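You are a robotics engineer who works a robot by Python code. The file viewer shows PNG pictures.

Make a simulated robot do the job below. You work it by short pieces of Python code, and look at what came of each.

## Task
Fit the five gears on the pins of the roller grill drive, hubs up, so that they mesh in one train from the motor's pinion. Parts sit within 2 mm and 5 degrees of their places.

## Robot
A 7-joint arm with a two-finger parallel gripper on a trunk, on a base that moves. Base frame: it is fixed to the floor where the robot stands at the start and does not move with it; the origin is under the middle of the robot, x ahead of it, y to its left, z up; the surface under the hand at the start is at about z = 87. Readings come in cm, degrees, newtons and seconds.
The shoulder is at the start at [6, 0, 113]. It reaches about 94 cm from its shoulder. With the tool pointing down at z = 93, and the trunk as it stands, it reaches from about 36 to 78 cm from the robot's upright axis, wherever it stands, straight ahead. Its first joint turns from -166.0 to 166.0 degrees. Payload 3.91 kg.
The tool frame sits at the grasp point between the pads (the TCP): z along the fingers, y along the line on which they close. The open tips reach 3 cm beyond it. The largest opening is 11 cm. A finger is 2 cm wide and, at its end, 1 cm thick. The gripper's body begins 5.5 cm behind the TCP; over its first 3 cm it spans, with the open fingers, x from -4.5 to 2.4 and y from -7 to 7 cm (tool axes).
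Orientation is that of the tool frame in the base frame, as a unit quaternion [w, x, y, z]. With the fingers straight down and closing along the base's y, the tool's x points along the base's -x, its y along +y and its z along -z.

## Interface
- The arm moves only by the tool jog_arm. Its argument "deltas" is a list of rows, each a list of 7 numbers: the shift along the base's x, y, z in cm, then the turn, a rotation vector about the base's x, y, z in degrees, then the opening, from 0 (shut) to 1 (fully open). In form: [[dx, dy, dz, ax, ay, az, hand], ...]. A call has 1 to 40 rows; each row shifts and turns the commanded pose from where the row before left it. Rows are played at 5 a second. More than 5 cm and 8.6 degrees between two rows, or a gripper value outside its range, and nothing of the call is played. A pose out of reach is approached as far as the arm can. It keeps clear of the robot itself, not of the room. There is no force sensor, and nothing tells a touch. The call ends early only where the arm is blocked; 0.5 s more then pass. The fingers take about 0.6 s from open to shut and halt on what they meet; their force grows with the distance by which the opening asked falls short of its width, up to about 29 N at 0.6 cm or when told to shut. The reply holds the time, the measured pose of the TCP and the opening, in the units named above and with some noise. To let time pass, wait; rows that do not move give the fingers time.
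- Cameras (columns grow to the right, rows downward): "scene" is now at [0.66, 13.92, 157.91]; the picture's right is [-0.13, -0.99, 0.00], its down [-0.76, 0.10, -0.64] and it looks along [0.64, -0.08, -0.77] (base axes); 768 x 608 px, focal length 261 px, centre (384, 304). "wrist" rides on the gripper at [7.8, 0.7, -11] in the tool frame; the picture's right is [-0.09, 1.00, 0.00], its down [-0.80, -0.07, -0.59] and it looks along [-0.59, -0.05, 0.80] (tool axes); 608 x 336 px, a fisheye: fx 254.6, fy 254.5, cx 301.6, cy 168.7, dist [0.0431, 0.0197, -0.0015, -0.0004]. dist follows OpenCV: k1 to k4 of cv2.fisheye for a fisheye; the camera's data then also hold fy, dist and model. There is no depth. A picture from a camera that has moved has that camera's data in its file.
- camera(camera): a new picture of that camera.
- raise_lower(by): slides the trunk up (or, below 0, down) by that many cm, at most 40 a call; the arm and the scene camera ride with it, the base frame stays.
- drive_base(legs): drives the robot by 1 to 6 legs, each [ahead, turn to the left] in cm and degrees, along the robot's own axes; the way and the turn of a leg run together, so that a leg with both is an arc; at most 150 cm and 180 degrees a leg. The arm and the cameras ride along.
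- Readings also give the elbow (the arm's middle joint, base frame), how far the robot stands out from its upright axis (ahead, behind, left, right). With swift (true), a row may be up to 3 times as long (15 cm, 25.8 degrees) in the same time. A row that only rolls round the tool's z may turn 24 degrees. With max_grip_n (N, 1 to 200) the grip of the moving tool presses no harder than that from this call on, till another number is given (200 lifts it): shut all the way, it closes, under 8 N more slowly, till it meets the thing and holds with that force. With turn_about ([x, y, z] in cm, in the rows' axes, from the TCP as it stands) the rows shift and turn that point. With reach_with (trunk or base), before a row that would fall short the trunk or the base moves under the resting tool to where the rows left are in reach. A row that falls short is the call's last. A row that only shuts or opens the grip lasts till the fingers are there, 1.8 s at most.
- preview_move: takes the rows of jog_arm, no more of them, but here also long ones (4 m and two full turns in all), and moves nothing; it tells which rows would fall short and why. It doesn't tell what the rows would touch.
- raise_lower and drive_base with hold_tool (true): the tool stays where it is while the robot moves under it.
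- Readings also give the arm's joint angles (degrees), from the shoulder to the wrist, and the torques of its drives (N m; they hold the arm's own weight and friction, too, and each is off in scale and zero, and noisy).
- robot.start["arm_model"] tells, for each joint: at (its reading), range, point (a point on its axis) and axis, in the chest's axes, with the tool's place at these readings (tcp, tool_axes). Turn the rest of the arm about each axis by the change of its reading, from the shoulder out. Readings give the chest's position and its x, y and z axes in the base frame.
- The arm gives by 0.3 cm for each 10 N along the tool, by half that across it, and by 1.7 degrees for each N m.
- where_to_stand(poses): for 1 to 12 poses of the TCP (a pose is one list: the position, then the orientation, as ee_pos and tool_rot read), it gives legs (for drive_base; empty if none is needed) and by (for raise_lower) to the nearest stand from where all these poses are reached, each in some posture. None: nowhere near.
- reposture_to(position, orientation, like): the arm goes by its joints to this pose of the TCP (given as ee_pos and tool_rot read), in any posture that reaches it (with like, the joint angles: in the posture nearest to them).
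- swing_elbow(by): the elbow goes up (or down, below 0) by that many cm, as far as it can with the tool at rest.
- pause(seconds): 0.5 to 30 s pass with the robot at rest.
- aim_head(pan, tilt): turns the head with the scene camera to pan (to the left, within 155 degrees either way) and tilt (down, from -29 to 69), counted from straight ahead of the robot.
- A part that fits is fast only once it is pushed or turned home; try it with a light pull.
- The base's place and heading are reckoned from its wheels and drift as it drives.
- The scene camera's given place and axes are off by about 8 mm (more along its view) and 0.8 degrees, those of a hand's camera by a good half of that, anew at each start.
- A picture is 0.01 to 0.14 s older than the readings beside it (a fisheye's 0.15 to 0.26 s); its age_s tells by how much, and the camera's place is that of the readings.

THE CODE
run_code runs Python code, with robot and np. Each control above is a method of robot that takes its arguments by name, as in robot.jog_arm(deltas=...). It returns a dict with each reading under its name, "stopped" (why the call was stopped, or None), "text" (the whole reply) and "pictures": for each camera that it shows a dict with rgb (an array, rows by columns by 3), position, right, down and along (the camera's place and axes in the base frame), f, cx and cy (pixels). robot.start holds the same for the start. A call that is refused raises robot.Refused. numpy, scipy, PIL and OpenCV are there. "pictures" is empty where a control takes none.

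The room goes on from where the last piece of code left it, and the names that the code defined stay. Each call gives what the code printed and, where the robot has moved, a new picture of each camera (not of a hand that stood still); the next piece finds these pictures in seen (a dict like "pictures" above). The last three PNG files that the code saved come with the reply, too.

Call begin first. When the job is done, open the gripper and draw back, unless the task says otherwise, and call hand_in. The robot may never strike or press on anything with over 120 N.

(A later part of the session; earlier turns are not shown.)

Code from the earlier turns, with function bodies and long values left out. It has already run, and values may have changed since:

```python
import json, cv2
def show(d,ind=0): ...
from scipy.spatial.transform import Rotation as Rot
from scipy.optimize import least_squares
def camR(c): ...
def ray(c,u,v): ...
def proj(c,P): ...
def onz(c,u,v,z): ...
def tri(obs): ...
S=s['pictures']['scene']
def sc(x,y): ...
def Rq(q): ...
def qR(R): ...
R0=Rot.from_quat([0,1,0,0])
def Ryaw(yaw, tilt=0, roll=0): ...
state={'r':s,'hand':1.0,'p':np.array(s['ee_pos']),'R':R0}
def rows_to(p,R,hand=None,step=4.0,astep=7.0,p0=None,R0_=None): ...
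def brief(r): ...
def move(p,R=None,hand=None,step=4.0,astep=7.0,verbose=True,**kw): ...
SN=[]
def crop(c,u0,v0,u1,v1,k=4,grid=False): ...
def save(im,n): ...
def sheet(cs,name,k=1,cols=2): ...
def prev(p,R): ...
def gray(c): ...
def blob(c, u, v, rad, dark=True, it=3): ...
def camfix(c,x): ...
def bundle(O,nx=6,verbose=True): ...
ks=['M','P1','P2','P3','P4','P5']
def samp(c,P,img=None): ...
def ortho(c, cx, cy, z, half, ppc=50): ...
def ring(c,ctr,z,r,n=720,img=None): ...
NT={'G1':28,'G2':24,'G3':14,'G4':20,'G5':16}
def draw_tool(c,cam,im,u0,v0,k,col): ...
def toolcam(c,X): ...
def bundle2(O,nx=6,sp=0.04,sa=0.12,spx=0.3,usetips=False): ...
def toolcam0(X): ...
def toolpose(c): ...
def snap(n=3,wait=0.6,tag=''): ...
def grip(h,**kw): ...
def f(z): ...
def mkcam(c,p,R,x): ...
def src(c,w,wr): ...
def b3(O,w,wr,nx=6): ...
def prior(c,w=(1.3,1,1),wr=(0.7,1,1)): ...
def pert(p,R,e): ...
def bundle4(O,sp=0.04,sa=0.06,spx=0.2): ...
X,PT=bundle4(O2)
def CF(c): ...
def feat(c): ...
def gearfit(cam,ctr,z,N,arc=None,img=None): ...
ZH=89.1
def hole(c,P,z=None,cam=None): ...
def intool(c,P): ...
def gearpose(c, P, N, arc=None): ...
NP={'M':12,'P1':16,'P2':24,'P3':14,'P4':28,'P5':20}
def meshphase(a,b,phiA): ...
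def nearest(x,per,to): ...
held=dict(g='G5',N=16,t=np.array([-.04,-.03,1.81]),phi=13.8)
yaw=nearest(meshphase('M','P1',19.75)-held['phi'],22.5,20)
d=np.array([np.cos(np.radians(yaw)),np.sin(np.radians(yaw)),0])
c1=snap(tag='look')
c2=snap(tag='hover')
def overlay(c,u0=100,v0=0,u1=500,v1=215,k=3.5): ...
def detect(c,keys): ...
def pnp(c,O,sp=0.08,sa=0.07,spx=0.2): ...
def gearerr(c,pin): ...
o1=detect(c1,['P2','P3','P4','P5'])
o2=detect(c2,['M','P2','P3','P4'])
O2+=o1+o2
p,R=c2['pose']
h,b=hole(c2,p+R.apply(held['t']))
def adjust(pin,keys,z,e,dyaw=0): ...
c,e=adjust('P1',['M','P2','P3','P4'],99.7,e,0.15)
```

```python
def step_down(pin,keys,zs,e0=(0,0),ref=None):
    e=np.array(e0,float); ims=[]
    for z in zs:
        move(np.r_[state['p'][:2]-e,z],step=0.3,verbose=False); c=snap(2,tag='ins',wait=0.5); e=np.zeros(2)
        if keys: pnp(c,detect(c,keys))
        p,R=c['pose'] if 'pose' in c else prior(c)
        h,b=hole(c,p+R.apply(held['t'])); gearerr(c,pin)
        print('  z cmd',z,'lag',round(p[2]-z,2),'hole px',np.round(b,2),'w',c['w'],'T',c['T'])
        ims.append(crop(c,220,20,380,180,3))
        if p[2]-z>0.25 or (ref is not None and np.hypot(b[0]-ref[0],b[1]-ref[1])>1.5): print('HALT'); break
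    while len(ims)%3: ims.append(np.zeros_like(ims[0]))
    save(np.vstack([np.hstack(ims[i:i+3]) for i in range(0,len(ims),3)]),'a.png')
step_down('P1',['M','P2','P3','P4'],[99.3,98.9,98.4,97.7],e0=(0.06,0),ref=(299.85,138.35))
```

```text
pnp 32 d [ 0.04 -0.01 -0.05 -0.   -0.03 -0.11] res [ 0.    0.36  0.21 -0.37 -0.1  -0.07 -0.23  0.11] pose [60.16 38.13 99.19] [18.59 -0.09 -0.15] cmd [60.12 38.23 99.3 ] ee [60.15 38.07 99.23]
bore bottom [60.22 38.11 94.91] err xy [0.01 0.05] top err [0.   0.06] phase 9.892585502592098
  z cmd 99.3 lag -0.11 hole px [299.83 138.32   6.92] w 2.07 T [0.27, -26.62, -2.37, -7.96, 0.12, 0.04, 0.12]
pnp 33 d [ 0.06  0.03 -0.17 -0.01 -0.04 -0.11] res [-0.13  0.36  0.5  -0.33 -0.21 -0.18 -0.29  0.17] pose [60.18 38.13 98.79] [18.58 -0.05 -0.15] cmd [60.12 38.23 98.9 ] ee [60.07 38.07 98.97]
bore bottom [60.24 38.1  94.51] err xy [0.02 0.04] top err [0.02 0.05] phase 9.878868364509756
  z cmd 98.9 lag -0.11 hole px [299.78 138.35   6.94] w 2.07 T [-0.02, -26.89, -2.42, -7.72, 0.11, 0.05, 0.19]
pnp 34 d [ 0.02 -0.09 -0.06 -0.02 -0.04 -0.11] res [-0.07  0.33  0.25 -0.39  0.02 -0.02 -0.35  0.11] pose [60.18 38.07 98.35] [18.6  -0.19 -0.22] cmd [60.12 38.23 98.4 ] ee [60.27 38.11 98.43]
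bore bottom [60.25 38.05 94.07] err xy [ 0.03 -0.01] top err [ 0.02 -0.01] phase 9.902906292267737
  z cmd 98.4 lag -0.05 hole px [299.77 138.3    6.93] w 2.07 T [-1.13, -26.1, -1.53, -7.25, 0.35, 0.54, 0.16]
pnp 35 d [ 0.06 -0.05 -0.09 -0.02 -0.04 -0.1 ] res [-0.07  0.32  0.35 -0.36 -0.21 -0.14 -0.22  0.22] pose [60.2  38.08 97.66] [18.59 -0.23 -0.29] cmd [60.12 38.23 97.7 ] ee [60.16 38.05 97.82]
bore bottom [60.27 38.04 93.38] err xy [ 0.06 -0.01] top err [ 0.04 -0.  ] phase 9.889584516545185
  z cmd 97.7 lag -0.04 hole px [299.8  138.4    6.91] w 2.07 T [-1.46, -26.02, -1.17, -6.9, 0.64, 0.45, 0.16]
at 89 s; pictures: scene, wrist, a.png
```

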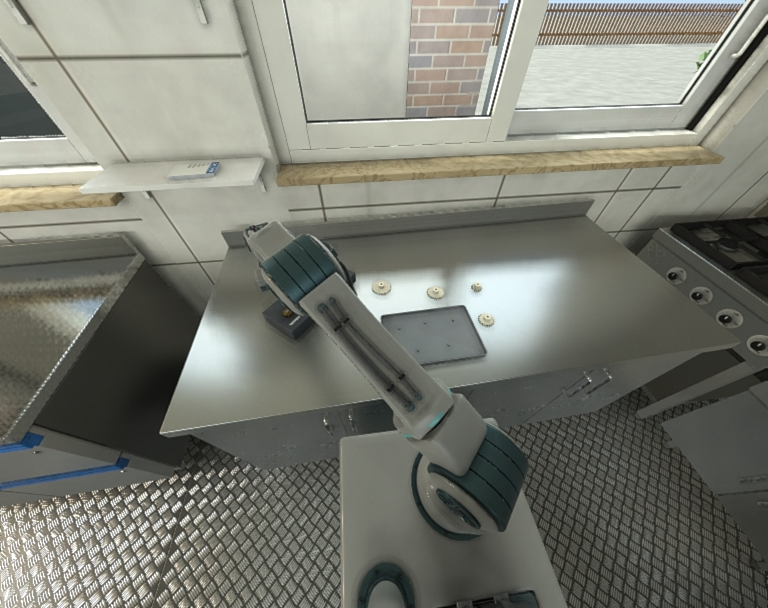

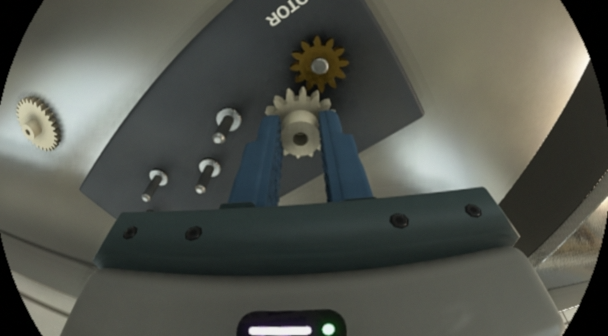

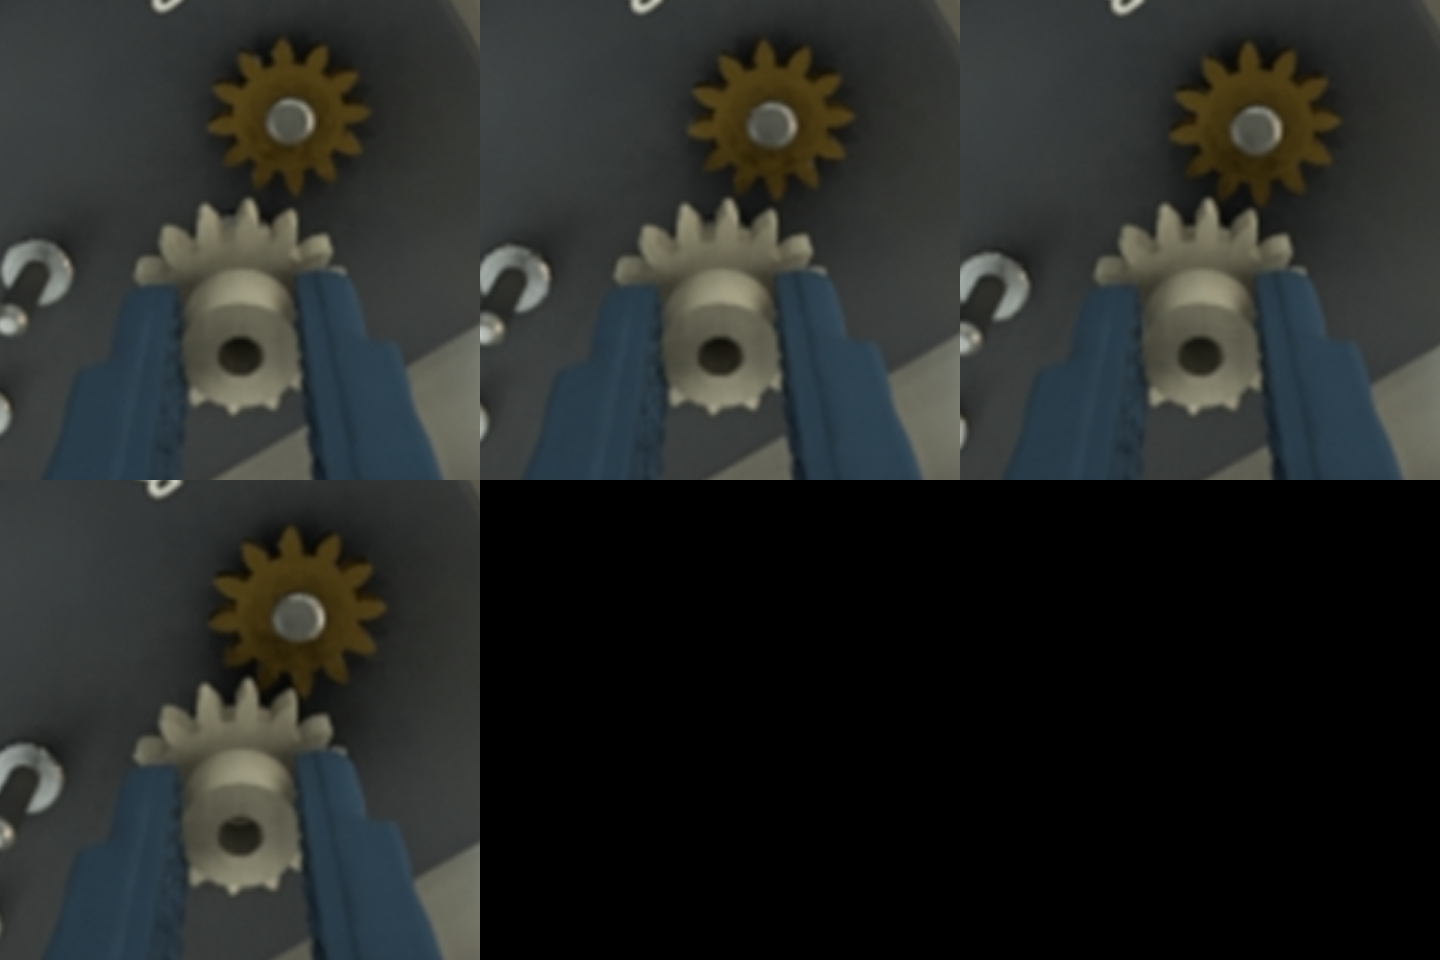

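```python
step_down('P1',['M','P2','P3','P4'],[97.3,96.9,96.55,96.3,96.15],e0=(-0.06,0.05),ref=(299.85,138.35))
```

```text
pnp 36 d [ 0.04 -0.02 -0.07 -0.01 -0.03 -0.12] res [-0.03  0.34  0.18 -0.36  0.06 -0.01 -0.35  0.06] pose [60.2  38.1  97.23] [18.64 -0.1  -0.2 ] cmd [60.18 38.18 97.3 ] ee [60.18 38.05 97.29]
bore bottom [60.26 38.07 92.95] err xy [0.05 0.01] top err [0.04 0.02] phase 9.941064647211832
  z cmd 97.3 lag -0.07 hole px [299.84 138.48   7.07] w 2.07 T [-0.38, -26.79, -1.95, -8.18, 0.34, -0.05, 0.16]
pnp 37 d [ 0.03  0.03 -0.1  -0.03 -0.04 -0.03] res [-0.13  0.17  0.3  -0.31 -0.06 -0.04 -0.18  0.22] pose [60.22 38.09 96.81] [19.02 -0.05 -0.12] cmd [60.18 38.18 96.9 ] ee [60.17 38.06 96.93]
bore bottom [60.28 38.07 92.53] err xy [0.06 0.01] top err [0.06 0.01] phase 10.315611023313934
  z cmd 96.9 lag -0.09 hole px [297.2  137.93   8.72] w 2.07 T [0.15, -27.28, -2.04, -7.73, 0.09, 0.07, 0.18]
HALT
at 92 s; pictures: scene, wrist, a.png
```

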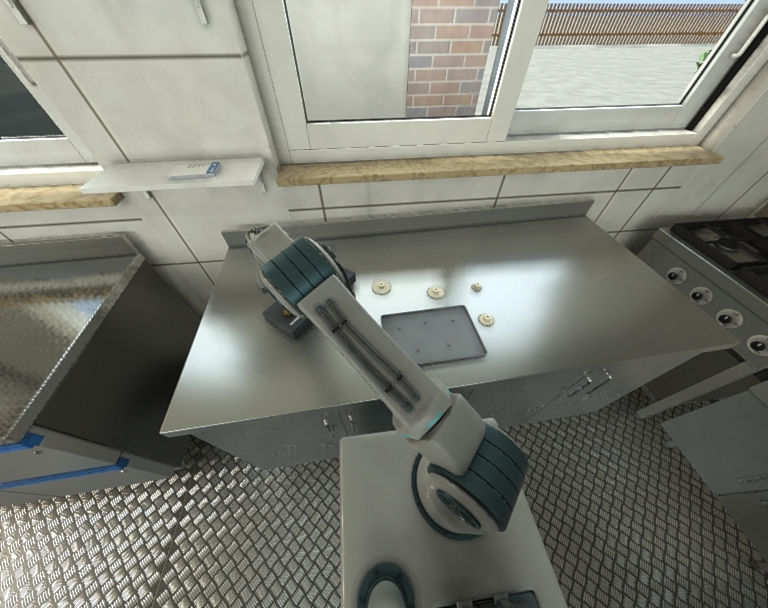

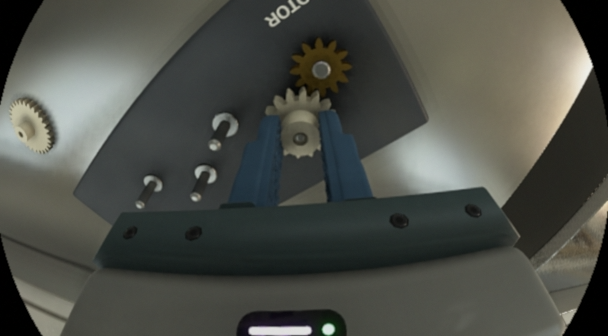

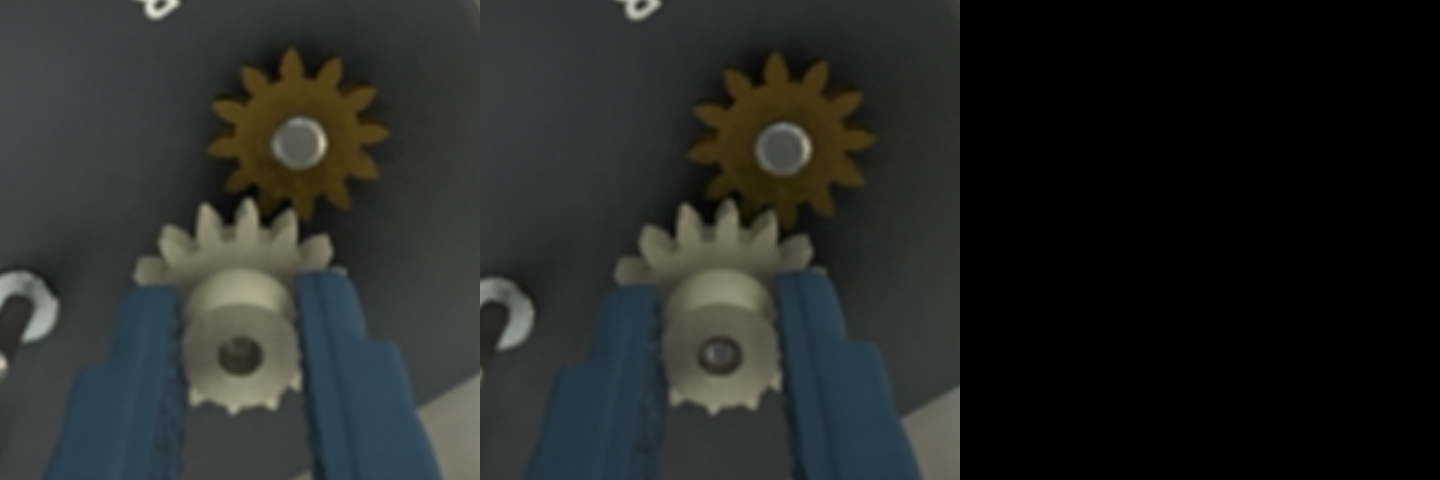

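```python
_hole=hole
def hole(c,P,z=None,cam=None):
    try: return _hole(c,P,z,cam)
    except Exception as ex: return np.array(P),(0,0,0)
step_down('P1',['M','P2','P3','P4'],[96.6,96.35,96.15])
```

```text
pnp 38 d [ 0.05 -0.04 -0.09 -0.03 -0.03 -0.01] res [-0.11  0.13  0.16 -0.2   0.04 -0.09 -0.15  0.2 ] pose [60.22 38.06 96.53] [19.03 -0.08 -0.1 ] cmd [60.18 38.18 96.6 ] ee [60.14 38.02 96.6 ]
bore bottom [60.28 38.04 92.25] err xy [ 0.06 -0.02] top err [ 0.06 -0.02] phase 10.330431896321826
  z cmd 96.6 lag -0.07 hole px [293.77 137.25   7.61] w 2.07 T [-0.04, -27.12, -2.46, -7.61, 0.14, 0.02, 0.19]
pnp 39 d [ 0.02 -0.05 -0.06 -0.07 -0.08 -0.03] res [-0.16  0.22  0.46 -0.41 -0.25 -0.23 -0.21  0.54] pose [60.22 38.03 96.32] [19.05 -0.15 -0.1 ] cmd [60.18 38.18 96.35] ee [60.18 37.98 96.48]
bore bottom [60.28 38.01 92.04] err xy [ 0.06 -0.05] top err [ 0.05 -0.04] phase 10.352868310823624
  z cmd 96.35 lag -0.03 hole px [291.   137.72   7.09] w 2.07 T [0.68, -26.48, -2.87, -6.92, -0.05, 0.21, 0.13]
pnp 40 d [ 0.02 -0.   -0.03 -0.07 -0.09  0.34] res [ 0.22  0.22 -0.52 -1.13 -0.98 -0.6   1.54  1.84] pose [60.24 38.05 96.13] [19.42 -0.1  -0.16] cmd [60.18 38.18 96.15] ee [60.24 37.94 96.14]
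bore bottom [60.29 38.03 91.85] err xy [ 0.08 -0.03] top err [ 0.07 -0.03] phase 10.717699158252799
  z cmd 96.15 lag -0.02 hole px [294.37 136.85   6.69] w 2.07 T [0.49, -26.0, -2.37, -7.1, 0.12, 0.05, 0.16]
at 95 s; pictures: scene, wrist, a.png
```

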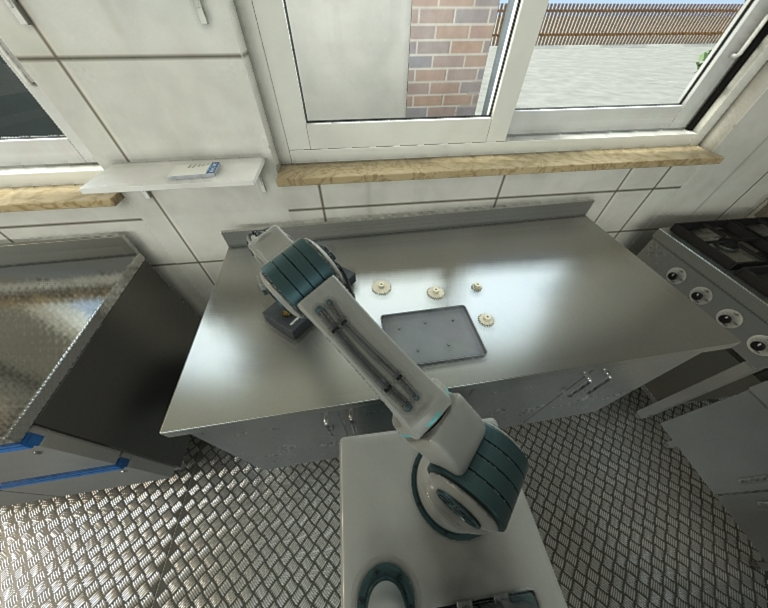

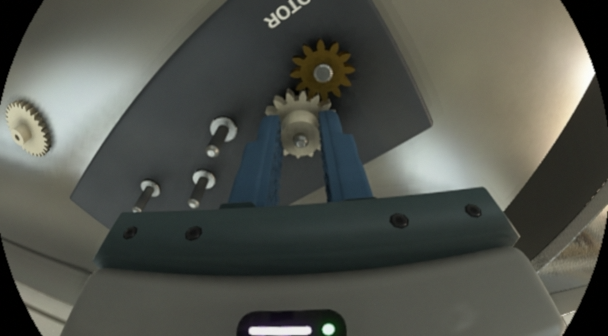

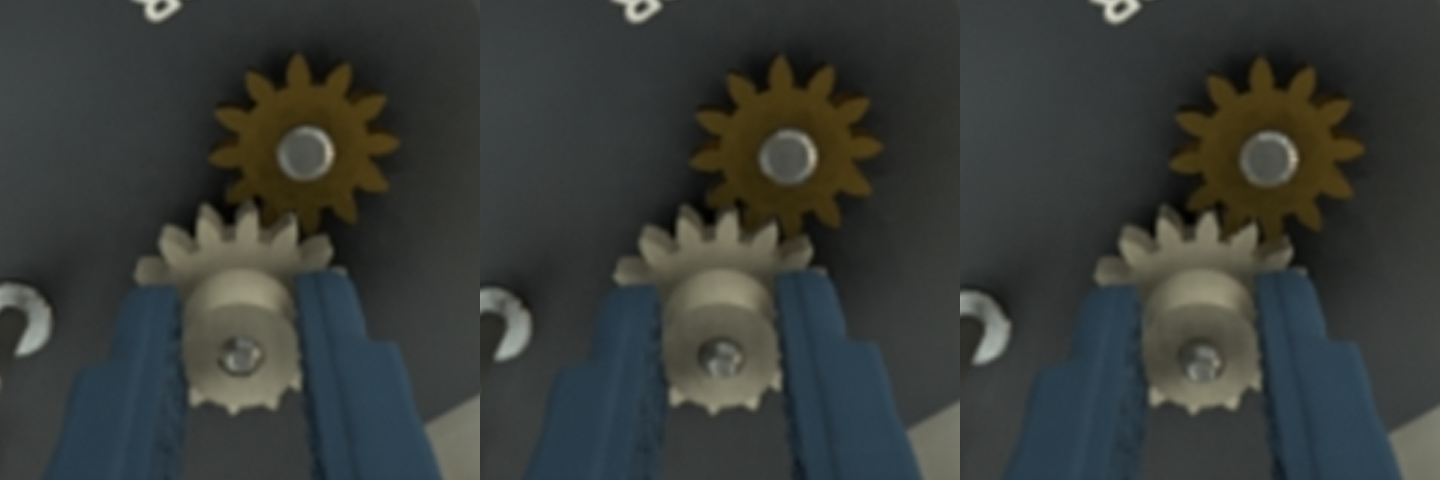

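```python
step_down('P1',['M','P2','P3'],[96.0,95.85])
```

```text
pnp 41 d [ 0.01 -0.02  0.03  0.01 -0.02 -0.06] res [ 0.06  0.22 -0.03 -0.4  -0.08  0.23] pose [60.23 38.03 96.13] [19.02 -0.13 -0.07] cmd [60.18 38.18 96.  ] ee [60.24 37.94 96.14]
bore bottom [60.29 38.02 91.85] err xy [ 0.07 -0.04] top err [ 0.07 -0.04] phase 10.318648409711912
  z cmd 96.0 lag 0.13 hole px [296.12 136.22   6.05] w 2.07 T [0.09, -23.85, -2.25, -6.27, 0.2, -0.02, 0.18]
pnp 42 d [ 0.01 -0.02  0.09  0.01 -0.03 -0.07] res [ 0.08  0.21 -0.02 -0.37 -0.12  0.22] pose [60.23 38.03 96.13] [19.02 -0.15 -0.07] cmd [60.18 38.18 95.85] ee [60.24 37.94 96.14]
bore bottom [60.29 38.01 91.85] err xy [ 0.07 -0.04] top err [ 0.07 -0.04] phase 10.315590069761683
  z cmd 95.85 lag 0.28 hole px [294.7  136.63   6.63] w 2.07 T [0.08, -22.87, -1.93, -6.0, 0.19, -0.12, 0.14]
HALT
at 97 s; pictures: scene, wrist, a.png
```

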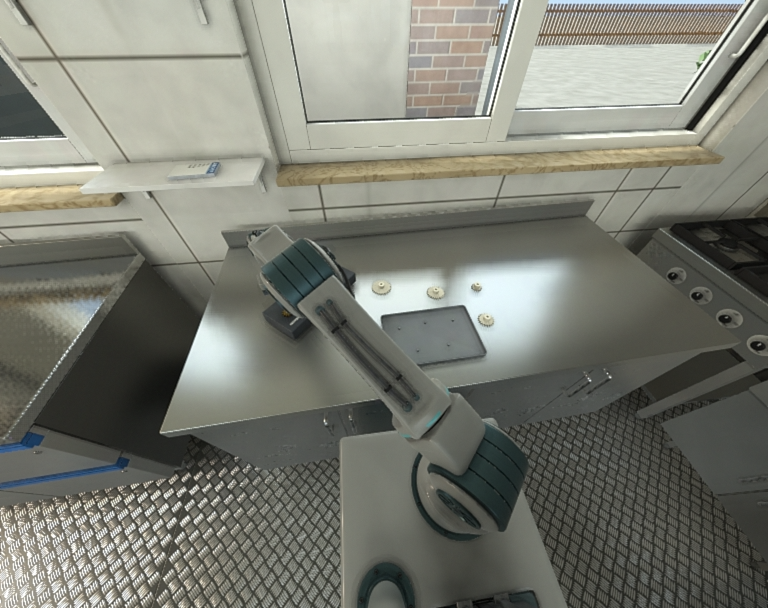

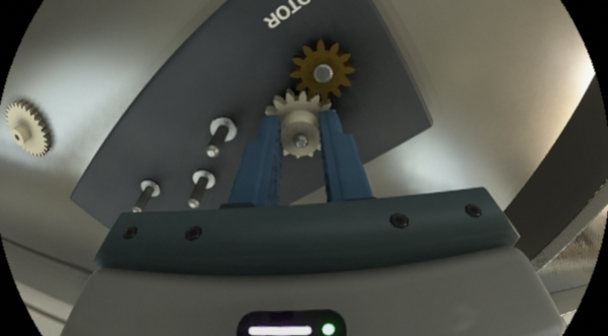

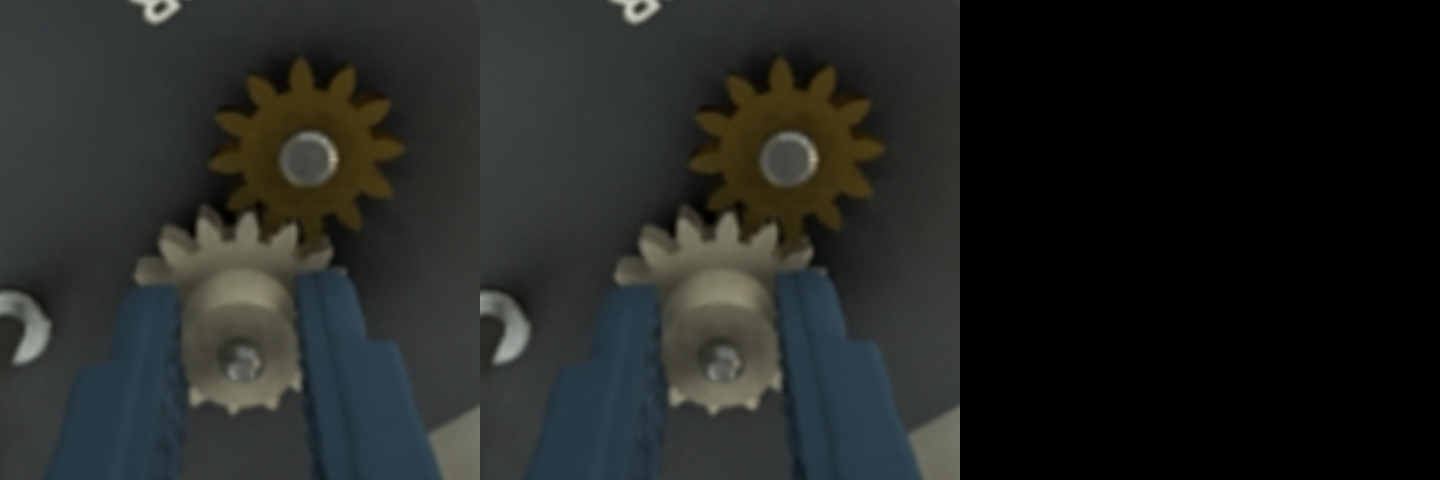

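```python
move(np.r_[state['p'][:2],96.15],verbose=False)
grip(0.30); 
move(np.r_[state['p'][:2],101],step=1.0)
d=np.array([np.cos(np.radians(19)),np.sin(np.radians(19)),0])
move(np.r_[PT['P1'][:2],100]+2.0*d+[0.5,-1,0],hand=0.8); c=snap(tag='check'); o=detect(c,['M','P2','P3','P4']); pnp(c,o)
def facefit(c,pin,N,arc=None):
    cam=CF(c); 
    from scipy.optimize import minimize
    best=None
    for z0 in (92.6,92.9,93.2):
        r=minimize(lambda v:-gearfit(cam,PT[pin][:2]+v[:2],v[2],N,arc)[1],[0,0,z0],method='Nelder-Mead',options=dict(xatol=.005,fatol=.001,initial_simplex=np.array([0,0,z0])+np.vstack([np.zeros(3),np.eye(3)*.1])))
        if best is None or r.fun<best.fun: best=r
    zs=np.arange(92.3,93.8,.025); a=[gearfit(cam,PT[pin],z,N,arc)[1] for z in zs]; z=zs[np.argmax(a)]
    print(pin,'free',best.x,round(-best.fun,1),'| on pin z',round(z,2),'phase',np.round(gearfit(cam,PT[pin],z,N,arc),2)); return gearfit(cam,PT[pin],z,N,arc)[0]
facefit(c,'P1',16); facefit(c,'M',12)
save(overlay(c),'a.png'); save(ortho(CF(c),59,38,92.9,5,80),'b.png')
```

```text
t 97.8 pos [60.3, 38.04, 96.19] ypr [19.11 -0.09 -0.13] w 3.29 stop None q [-44.3, 58.0, -18.7, 62.8, 17.8, 61.7, 6.4]
t 99.3 pos [60.15, 38.01, 101.03] ypr [19.11 -0.21 -0.15] w 3.29 stop None q [-44.4, 54.4, -19.0, 61.5, 16.7, 66.4, 7.1]
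t 100.0 pos [62.53, 37.51, 100.03] ypr [19.11 -0.09 -0.13] w 8.74 stop None q [-41.8, 58.4, -18.6, 55.2, 16.8, 68.6, 6.4]
pnp 43 d [-0.07 -0.03 -0.06 -0.03 -0.02  0.13] res [-0.41 -0.21 -0.17 -0.24  1.07  0.8  -0.44 -0.38] pose [62.52 37.57 99.91] [19.19 -0.14 -0.14] cmd [ 62.61  37.71 100.  ] ee [ 62.56  37.53 100.  ]
P1 free [ 0.03 -0.01 92.93] 12.3 | on pin z 93.03 phase [ 9.86 12.2 ]
M free [ 0.06  0.17 92.07] 14.7 | on pin z 93.1 phase [19.77 13.58]
at 101 s; pictures: scene, wrist, a.png, b.png
```

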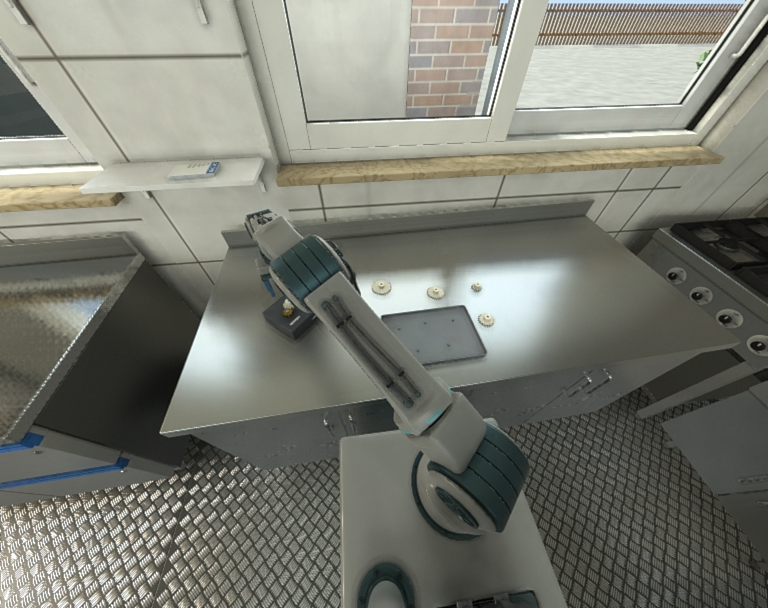

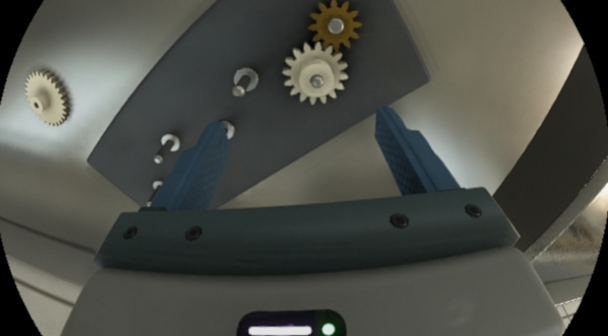

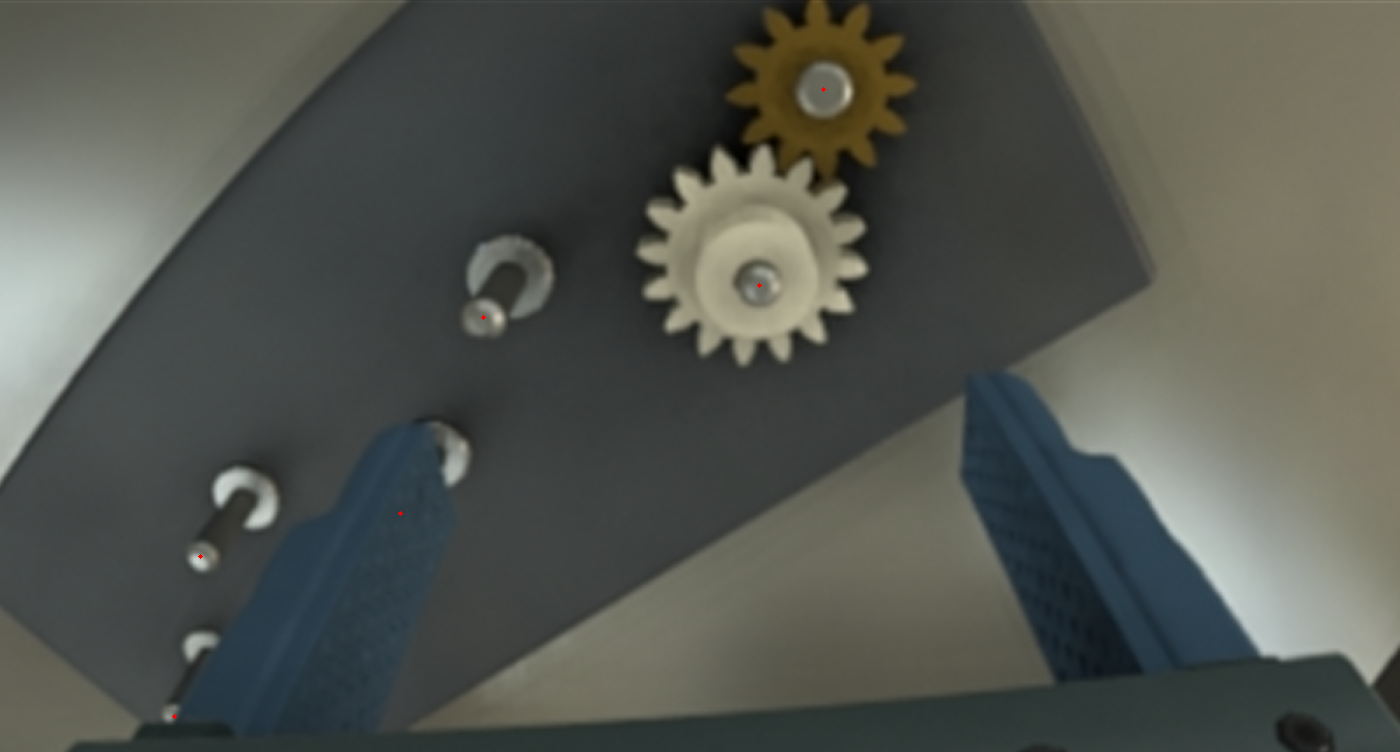

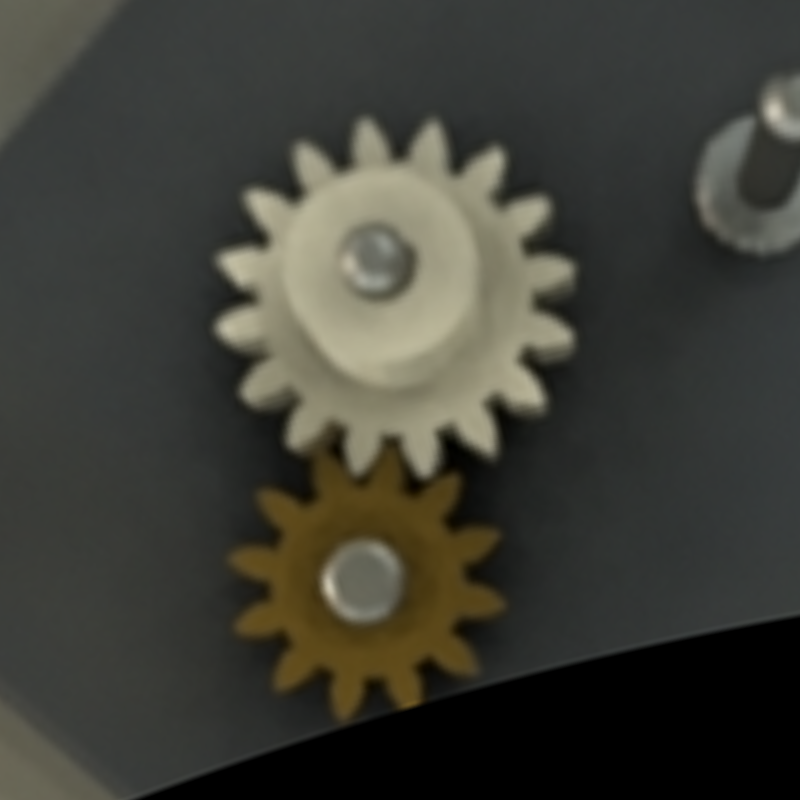

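```python
def yawof(c):
    p,R=c['pose'] if 'pose' in c else prior(c); return (R*R0.inv()).as_euler('ZYX',degrees=True)[0]
def uv_(yw): return np.array([np.cos(np.radians(yw)),np.sin(np.radians(yw)),0])
def approach(g,yaw):
    P=PT[g].copy(); P[2]=ZH; N=NT[g]; d=uv_(yaw)
    if state['p'][2]<102: move(np.r_[state['p'][:2],102.5],verbose=False)
    move(np.r_[P[:2],102.5]+2.5*d,Ryaw(yaw),hand=0.42,verbose=False)
    move(np.r_[P[:2],94]+2.5*d,step=3,verbose=False); ca=snap(tag='pick'); h1,b=hole(ca,P); print(h1,np.round(b,2),intool(ca,h1),gearfit(CF(ca),h1,ZH-1.47,N))
    move(np.r_[h1[:2],92.8],step=1.5,verbose=False); cb=snap(tag='pick'); h2,b=hole(cb,h1); t=intool(cb,h2); print(h2,np.round(b,2),t,gearfit(CF(cb),h2,ZH-1.47,N,(180+yaw,60)))
    corr=state['R'].apply([t[0],t[1],0])
    assert np.linalg.norm(corr)<0.5
    move(np.r_[state['p'][:2]+corr[:2],90.9],step=1.0); cc=snap(tag='pre'); h3,b=hole(cc,h2); print(h3,np.round(b,2),intool(cc,h3),gearfit(CF(cc),h3,ZH-1.47,N,(180+yaw,40)),cc['T'])
    save(np.hstack([crop(c,220,20,380,190,3) for c in (ca,cb,cc)]),'a.png')
    return gearfit(CF(ca),h1,ZH-1.47,N)[0],h3
phiw,h3=approach('G2',0)
```

```text
[ 63.02 -12.66  89.1 ] [295.36  55.53   6.71] [3.81 0.08 4.93] (np.float64(8.204109278663992), np.float64(0.016028723102597783))
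[ 61.68 -12.53  89.1 ] [302.08 100.76   6.92] [1.35 0.24 3.79] (np.float64(13.454039939543199), np.float64(0.051234067613392976))
Traceback (most recent call last):
  File "code29", line 16, in <module>
    phiw,h3=approach('G2',0)
            ~~~~~~~~^^^^^^^^
  File "code29", line 12, in approach
    assert np.linalg.norm(corr)<0.5
           ^^^^^^^^^^^^^^^^^^^^^^^^
AssertionError
at 108 s; pictures: scene, wrist
```

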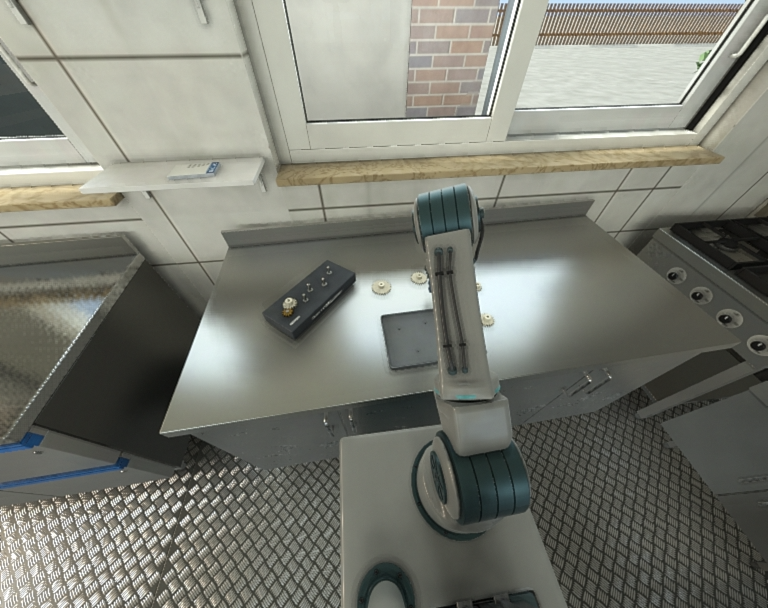

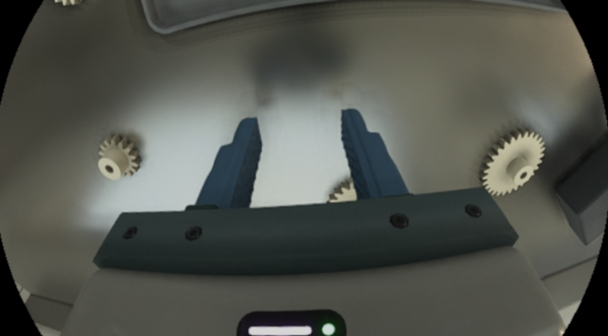

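```python
for c in SN[-2:]: print(c['id'],c['cp'],c['ee'],c['J'],c['T'],c['w'])
move(np.r_[state['p'][:2],104])
c=snap(tag='look'); sheet(SN[-3:],'a.png')
sc2=robot.camera(camera='scene')['pictures']['scene']
save(np.vstack([crop(S,240,230,540,410,4),crop(sc2,240,230,540,410,4)]),'b.png')
```

```text
44 [ 66.76 -12.63  94.  ] [ 66.95 -12.9   94.01] [-0.9, 54.4, -22.1, 75.9, 22.2, 54.0, -25.8] [0.4, -25.41, -2.87, -6.95, 0.1, 0.05, 0.16] 4.64
45 [ 63.02 -12.66  92.8 ] [ 63.05 -12.82  92.93] [-2.1, 50.8, -22.8, 86.2, 23.9, 48.0, -29.2] [0.0, -23.71, -3.01, -6.74, 0.12, 0.07, 0.18] 4.64
t 108.7 pos [62.95, -12.9, 103.97] ypr [-0.23  0.    0.  ] w 4.64 stop None q [-3.6, 41.4, -25.4, 83.5, 19.3, 59.5, -26.0]
at 109 s; pictures: scene, wrist, a.png, b.png
```

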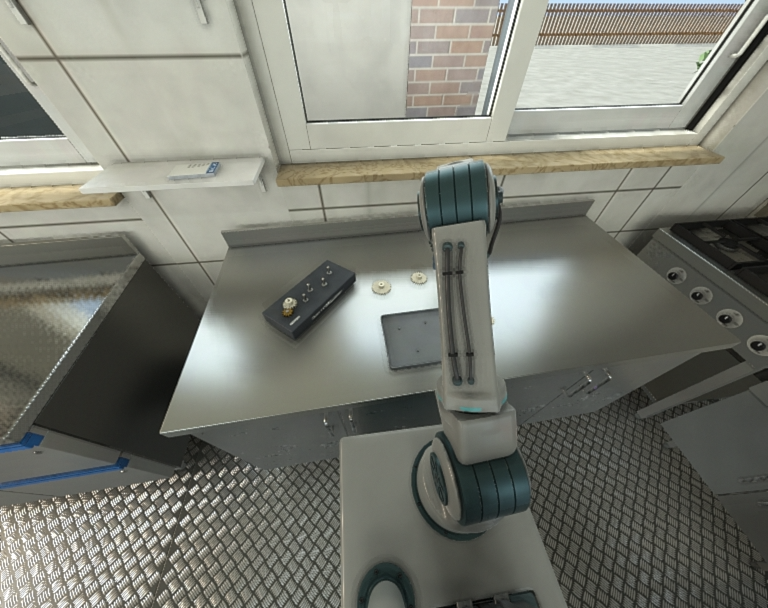

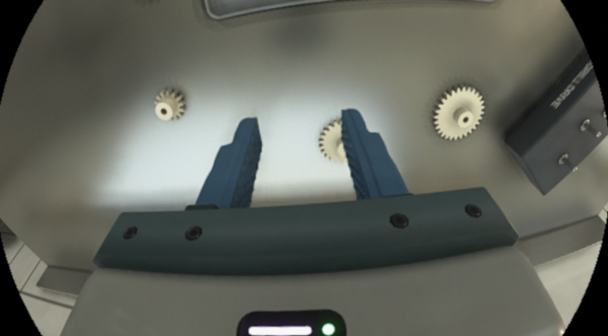

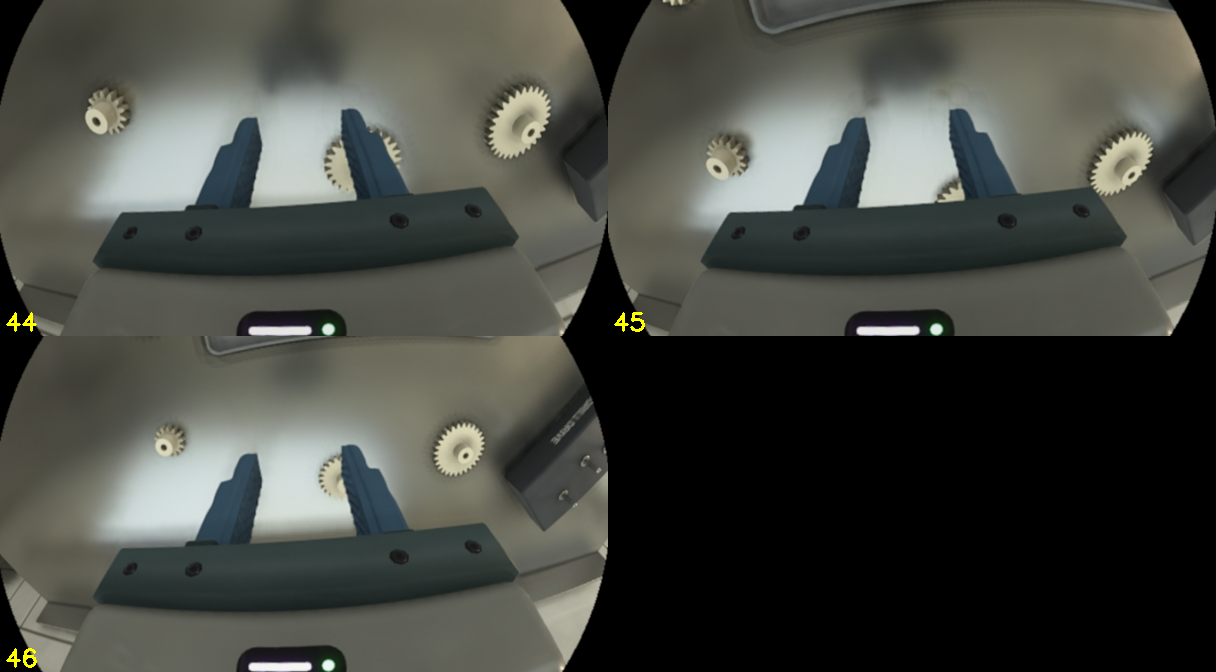

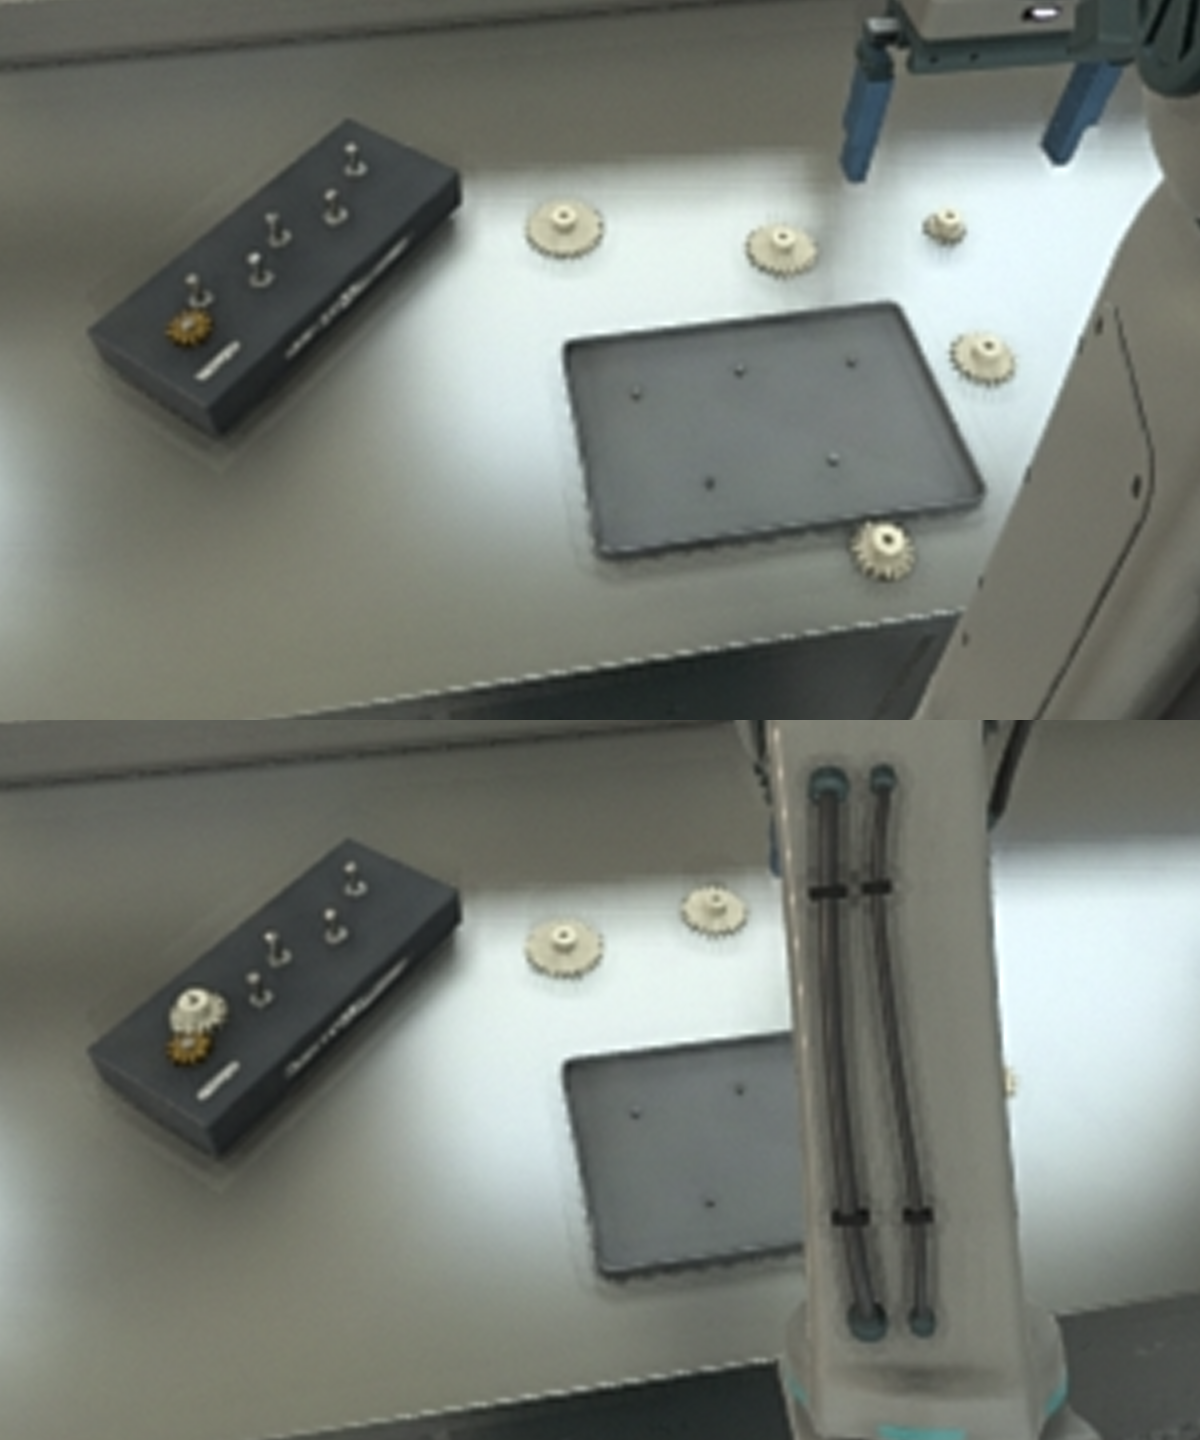

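```python
def findgear(c,P,N,rng=3.0):
    # search the tooth ring around P on the counter
    cam=CF(c); img=feat(cam); best=(0,)
    t=np.arange(N*8)*2*np.pi/(N*8); E=np.exp(-1j*N*t); a=np.arange(-rng,rng+.01,.12)
    gx,gy=np.meshgrid(P[0]+a,P[1]+a); C=np.stack([gx.ravel(),gy.ravel()],1)
    pts=np.stack([C[:,:1]+N*.125*np.cos(t),C[:,1:]+N*.125*np.sin(t),np.full((len(C),len(t)),ZH-1.47)],-1)
    y=samp(cam,pts,img); A=np.abs((y*E).mean(1)); j=np.argmax(A)
    return np.r_[C[j],ZH],A[j]
P=onz(sc2,240+715/4,230+(901-720)/4,ZH)+(PT['G1']-onz(sc2,240+563/4,230+(936-720)/4,ZH)); print(P)
move([P[0]+3,P[1],101],Ryaw(0)); c=snap(tag='look'); Pn,A=findgear(c,P,24); print(Pn,A); h,b=hole(c,Pn); print(h,b,gearfit(CF(c),h,ZH-1.47,24))
PT['G2old']=PT['G2']; PT['G2']=h
for o in O2:
    if o[1]=='G2': o[1]='G2old'
```

```text
[72.02 -7.99 89.16]
t 110.5 pos [75.0, -8.15, 100.95] ypr [-0.23  0.23 -0.  ] w 4.64 stop None q [-1.6, 62.5, -22.5, 45.8, 20.5, 74.8, -14.7]
[72.38 -8.23 89.1 ] 11.894233390178425
[72.39 -8.24 89.1 ] (np.float64(295.050256610888), np.float64(52.713022113122136), np.float64(4.653376645166459)) (np.float64(7.196031123909472), np.float64(11.35201915544526))
at 111 s; pictures: scene, wrist
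```

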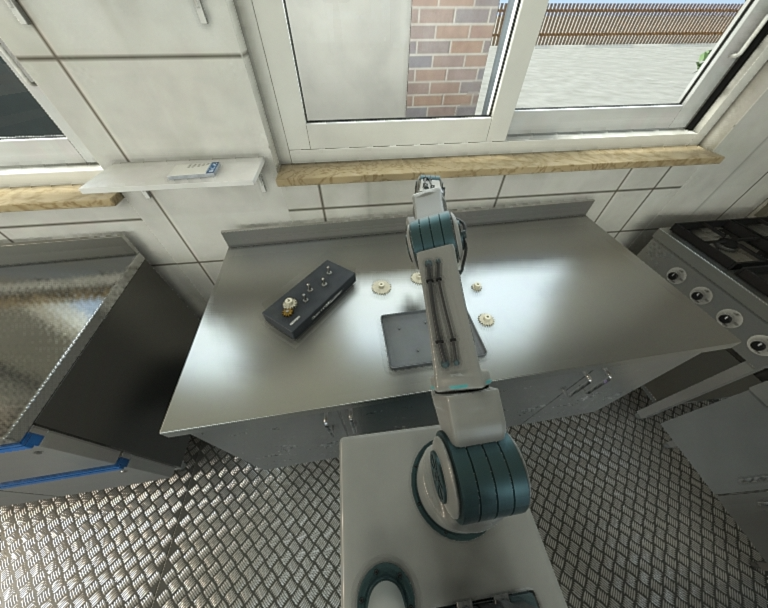

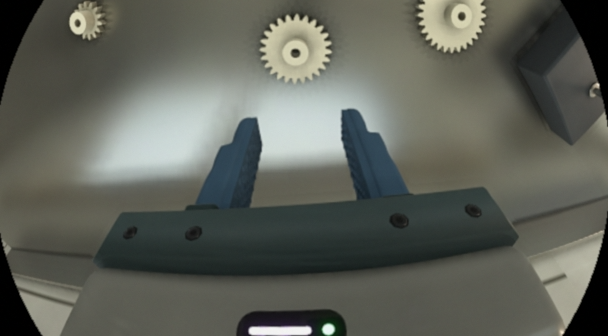

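```python
def approach(g,yaw,high=True):
    P=PT[g].copy(); P[2]=ZH; N=NT[g]; d=uv_(yaw)
    if high:
        if state['p'][2]<102: move(np.r_[state['p'][:2],102.5],verbose=False)
        move(np.r_[P[:2],102.5]+2.5*d,Ryaw(yaw),hand=0.42,verbose=False)
        move(np.r_[P[:2],99]+2.5*d,verbose=False)
        c=snap(tag='pick'); Pn,A=findgear(c,P,N,1.5); print('found',Pn,A); assert A>5 and np.linalg.norm(Pn-P)<.5,'gear not there'
    move(np.r_[P[:2],94]+2.5*d,step=3,verbose=False); ca=snap(tag='pick'); h1,b=hole(ca,P); f1=gearfit(CF(ca),h1,ZH-1.47,N); print(h1,np.round(b,2),intool(ca,h1),f1)
    assert f1[1]>5 and np.linalg.norm(h1-P)<.5,'gear not there'
    move(np.r_[h1[:2],92.8],step=1.5,verbose=False); cb=snap(tag='pick'); h2,b=hole(cb,h1); t=intool(cb,h2); f2=gearfit(CF(cb),h2,ZH-1.47,N,(180+yaw,60)); print(h2,np.round(b,2),t,f2)
    corr=state['R'].apply([t[0],t[1],0])
    assert np.linalg.norm(corr)<0.5 and f2[1]>3
    move(np.r_[state['p'][:2]+corr[:2],90.9],step=1.0); cc=snap(tag='pre'); h3,b=hole(cc,h2); print(h3,np.round(b,2),intool(cc,h3),gearfit(CF(cc),h3,ZH-1.47,N,(180+yaw,40)),cc['T'])
    save(np.hstack([crop(c,220,20,380,190,3) for c in (ca,cb,cc)]),'a.png')
    return f1[0],h3
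phiw,h3=approach('G2',0,high=False)
```

```text
[72.47 -8.22 89.1 ] [298.18  78.06   6.58] [2.41 0.11 4.94] (np.float64(7.1912493267132325), np.float64(11.174539392922748))
[72.47 -8.19 89.1 ] [301.7  120.79   6.31] [0.08 0.1  3.71] (np.float64(7.125584384162323), np.float64(11.424095243332042))
t 114.8 pos [72.36, -8.28, 90.82] ypr [-0.11  0.    0.11] w 4.64 stop None q [-3.4, 64.4, -22.1, 60.2, 23.3, 59.5, -18.8]
[72.44 -8.16 89.1 ] [301.69 138.5    6.98] [-0.04  0.07  1.78] (np.float64(7.103345406592477), np.float64(10.159128914054737)) [0.49, -27.71, -2.88, -7.33, 0.11, 0.06, 0.14]
at 115 s; pictures: scene, wrist, a.png
```

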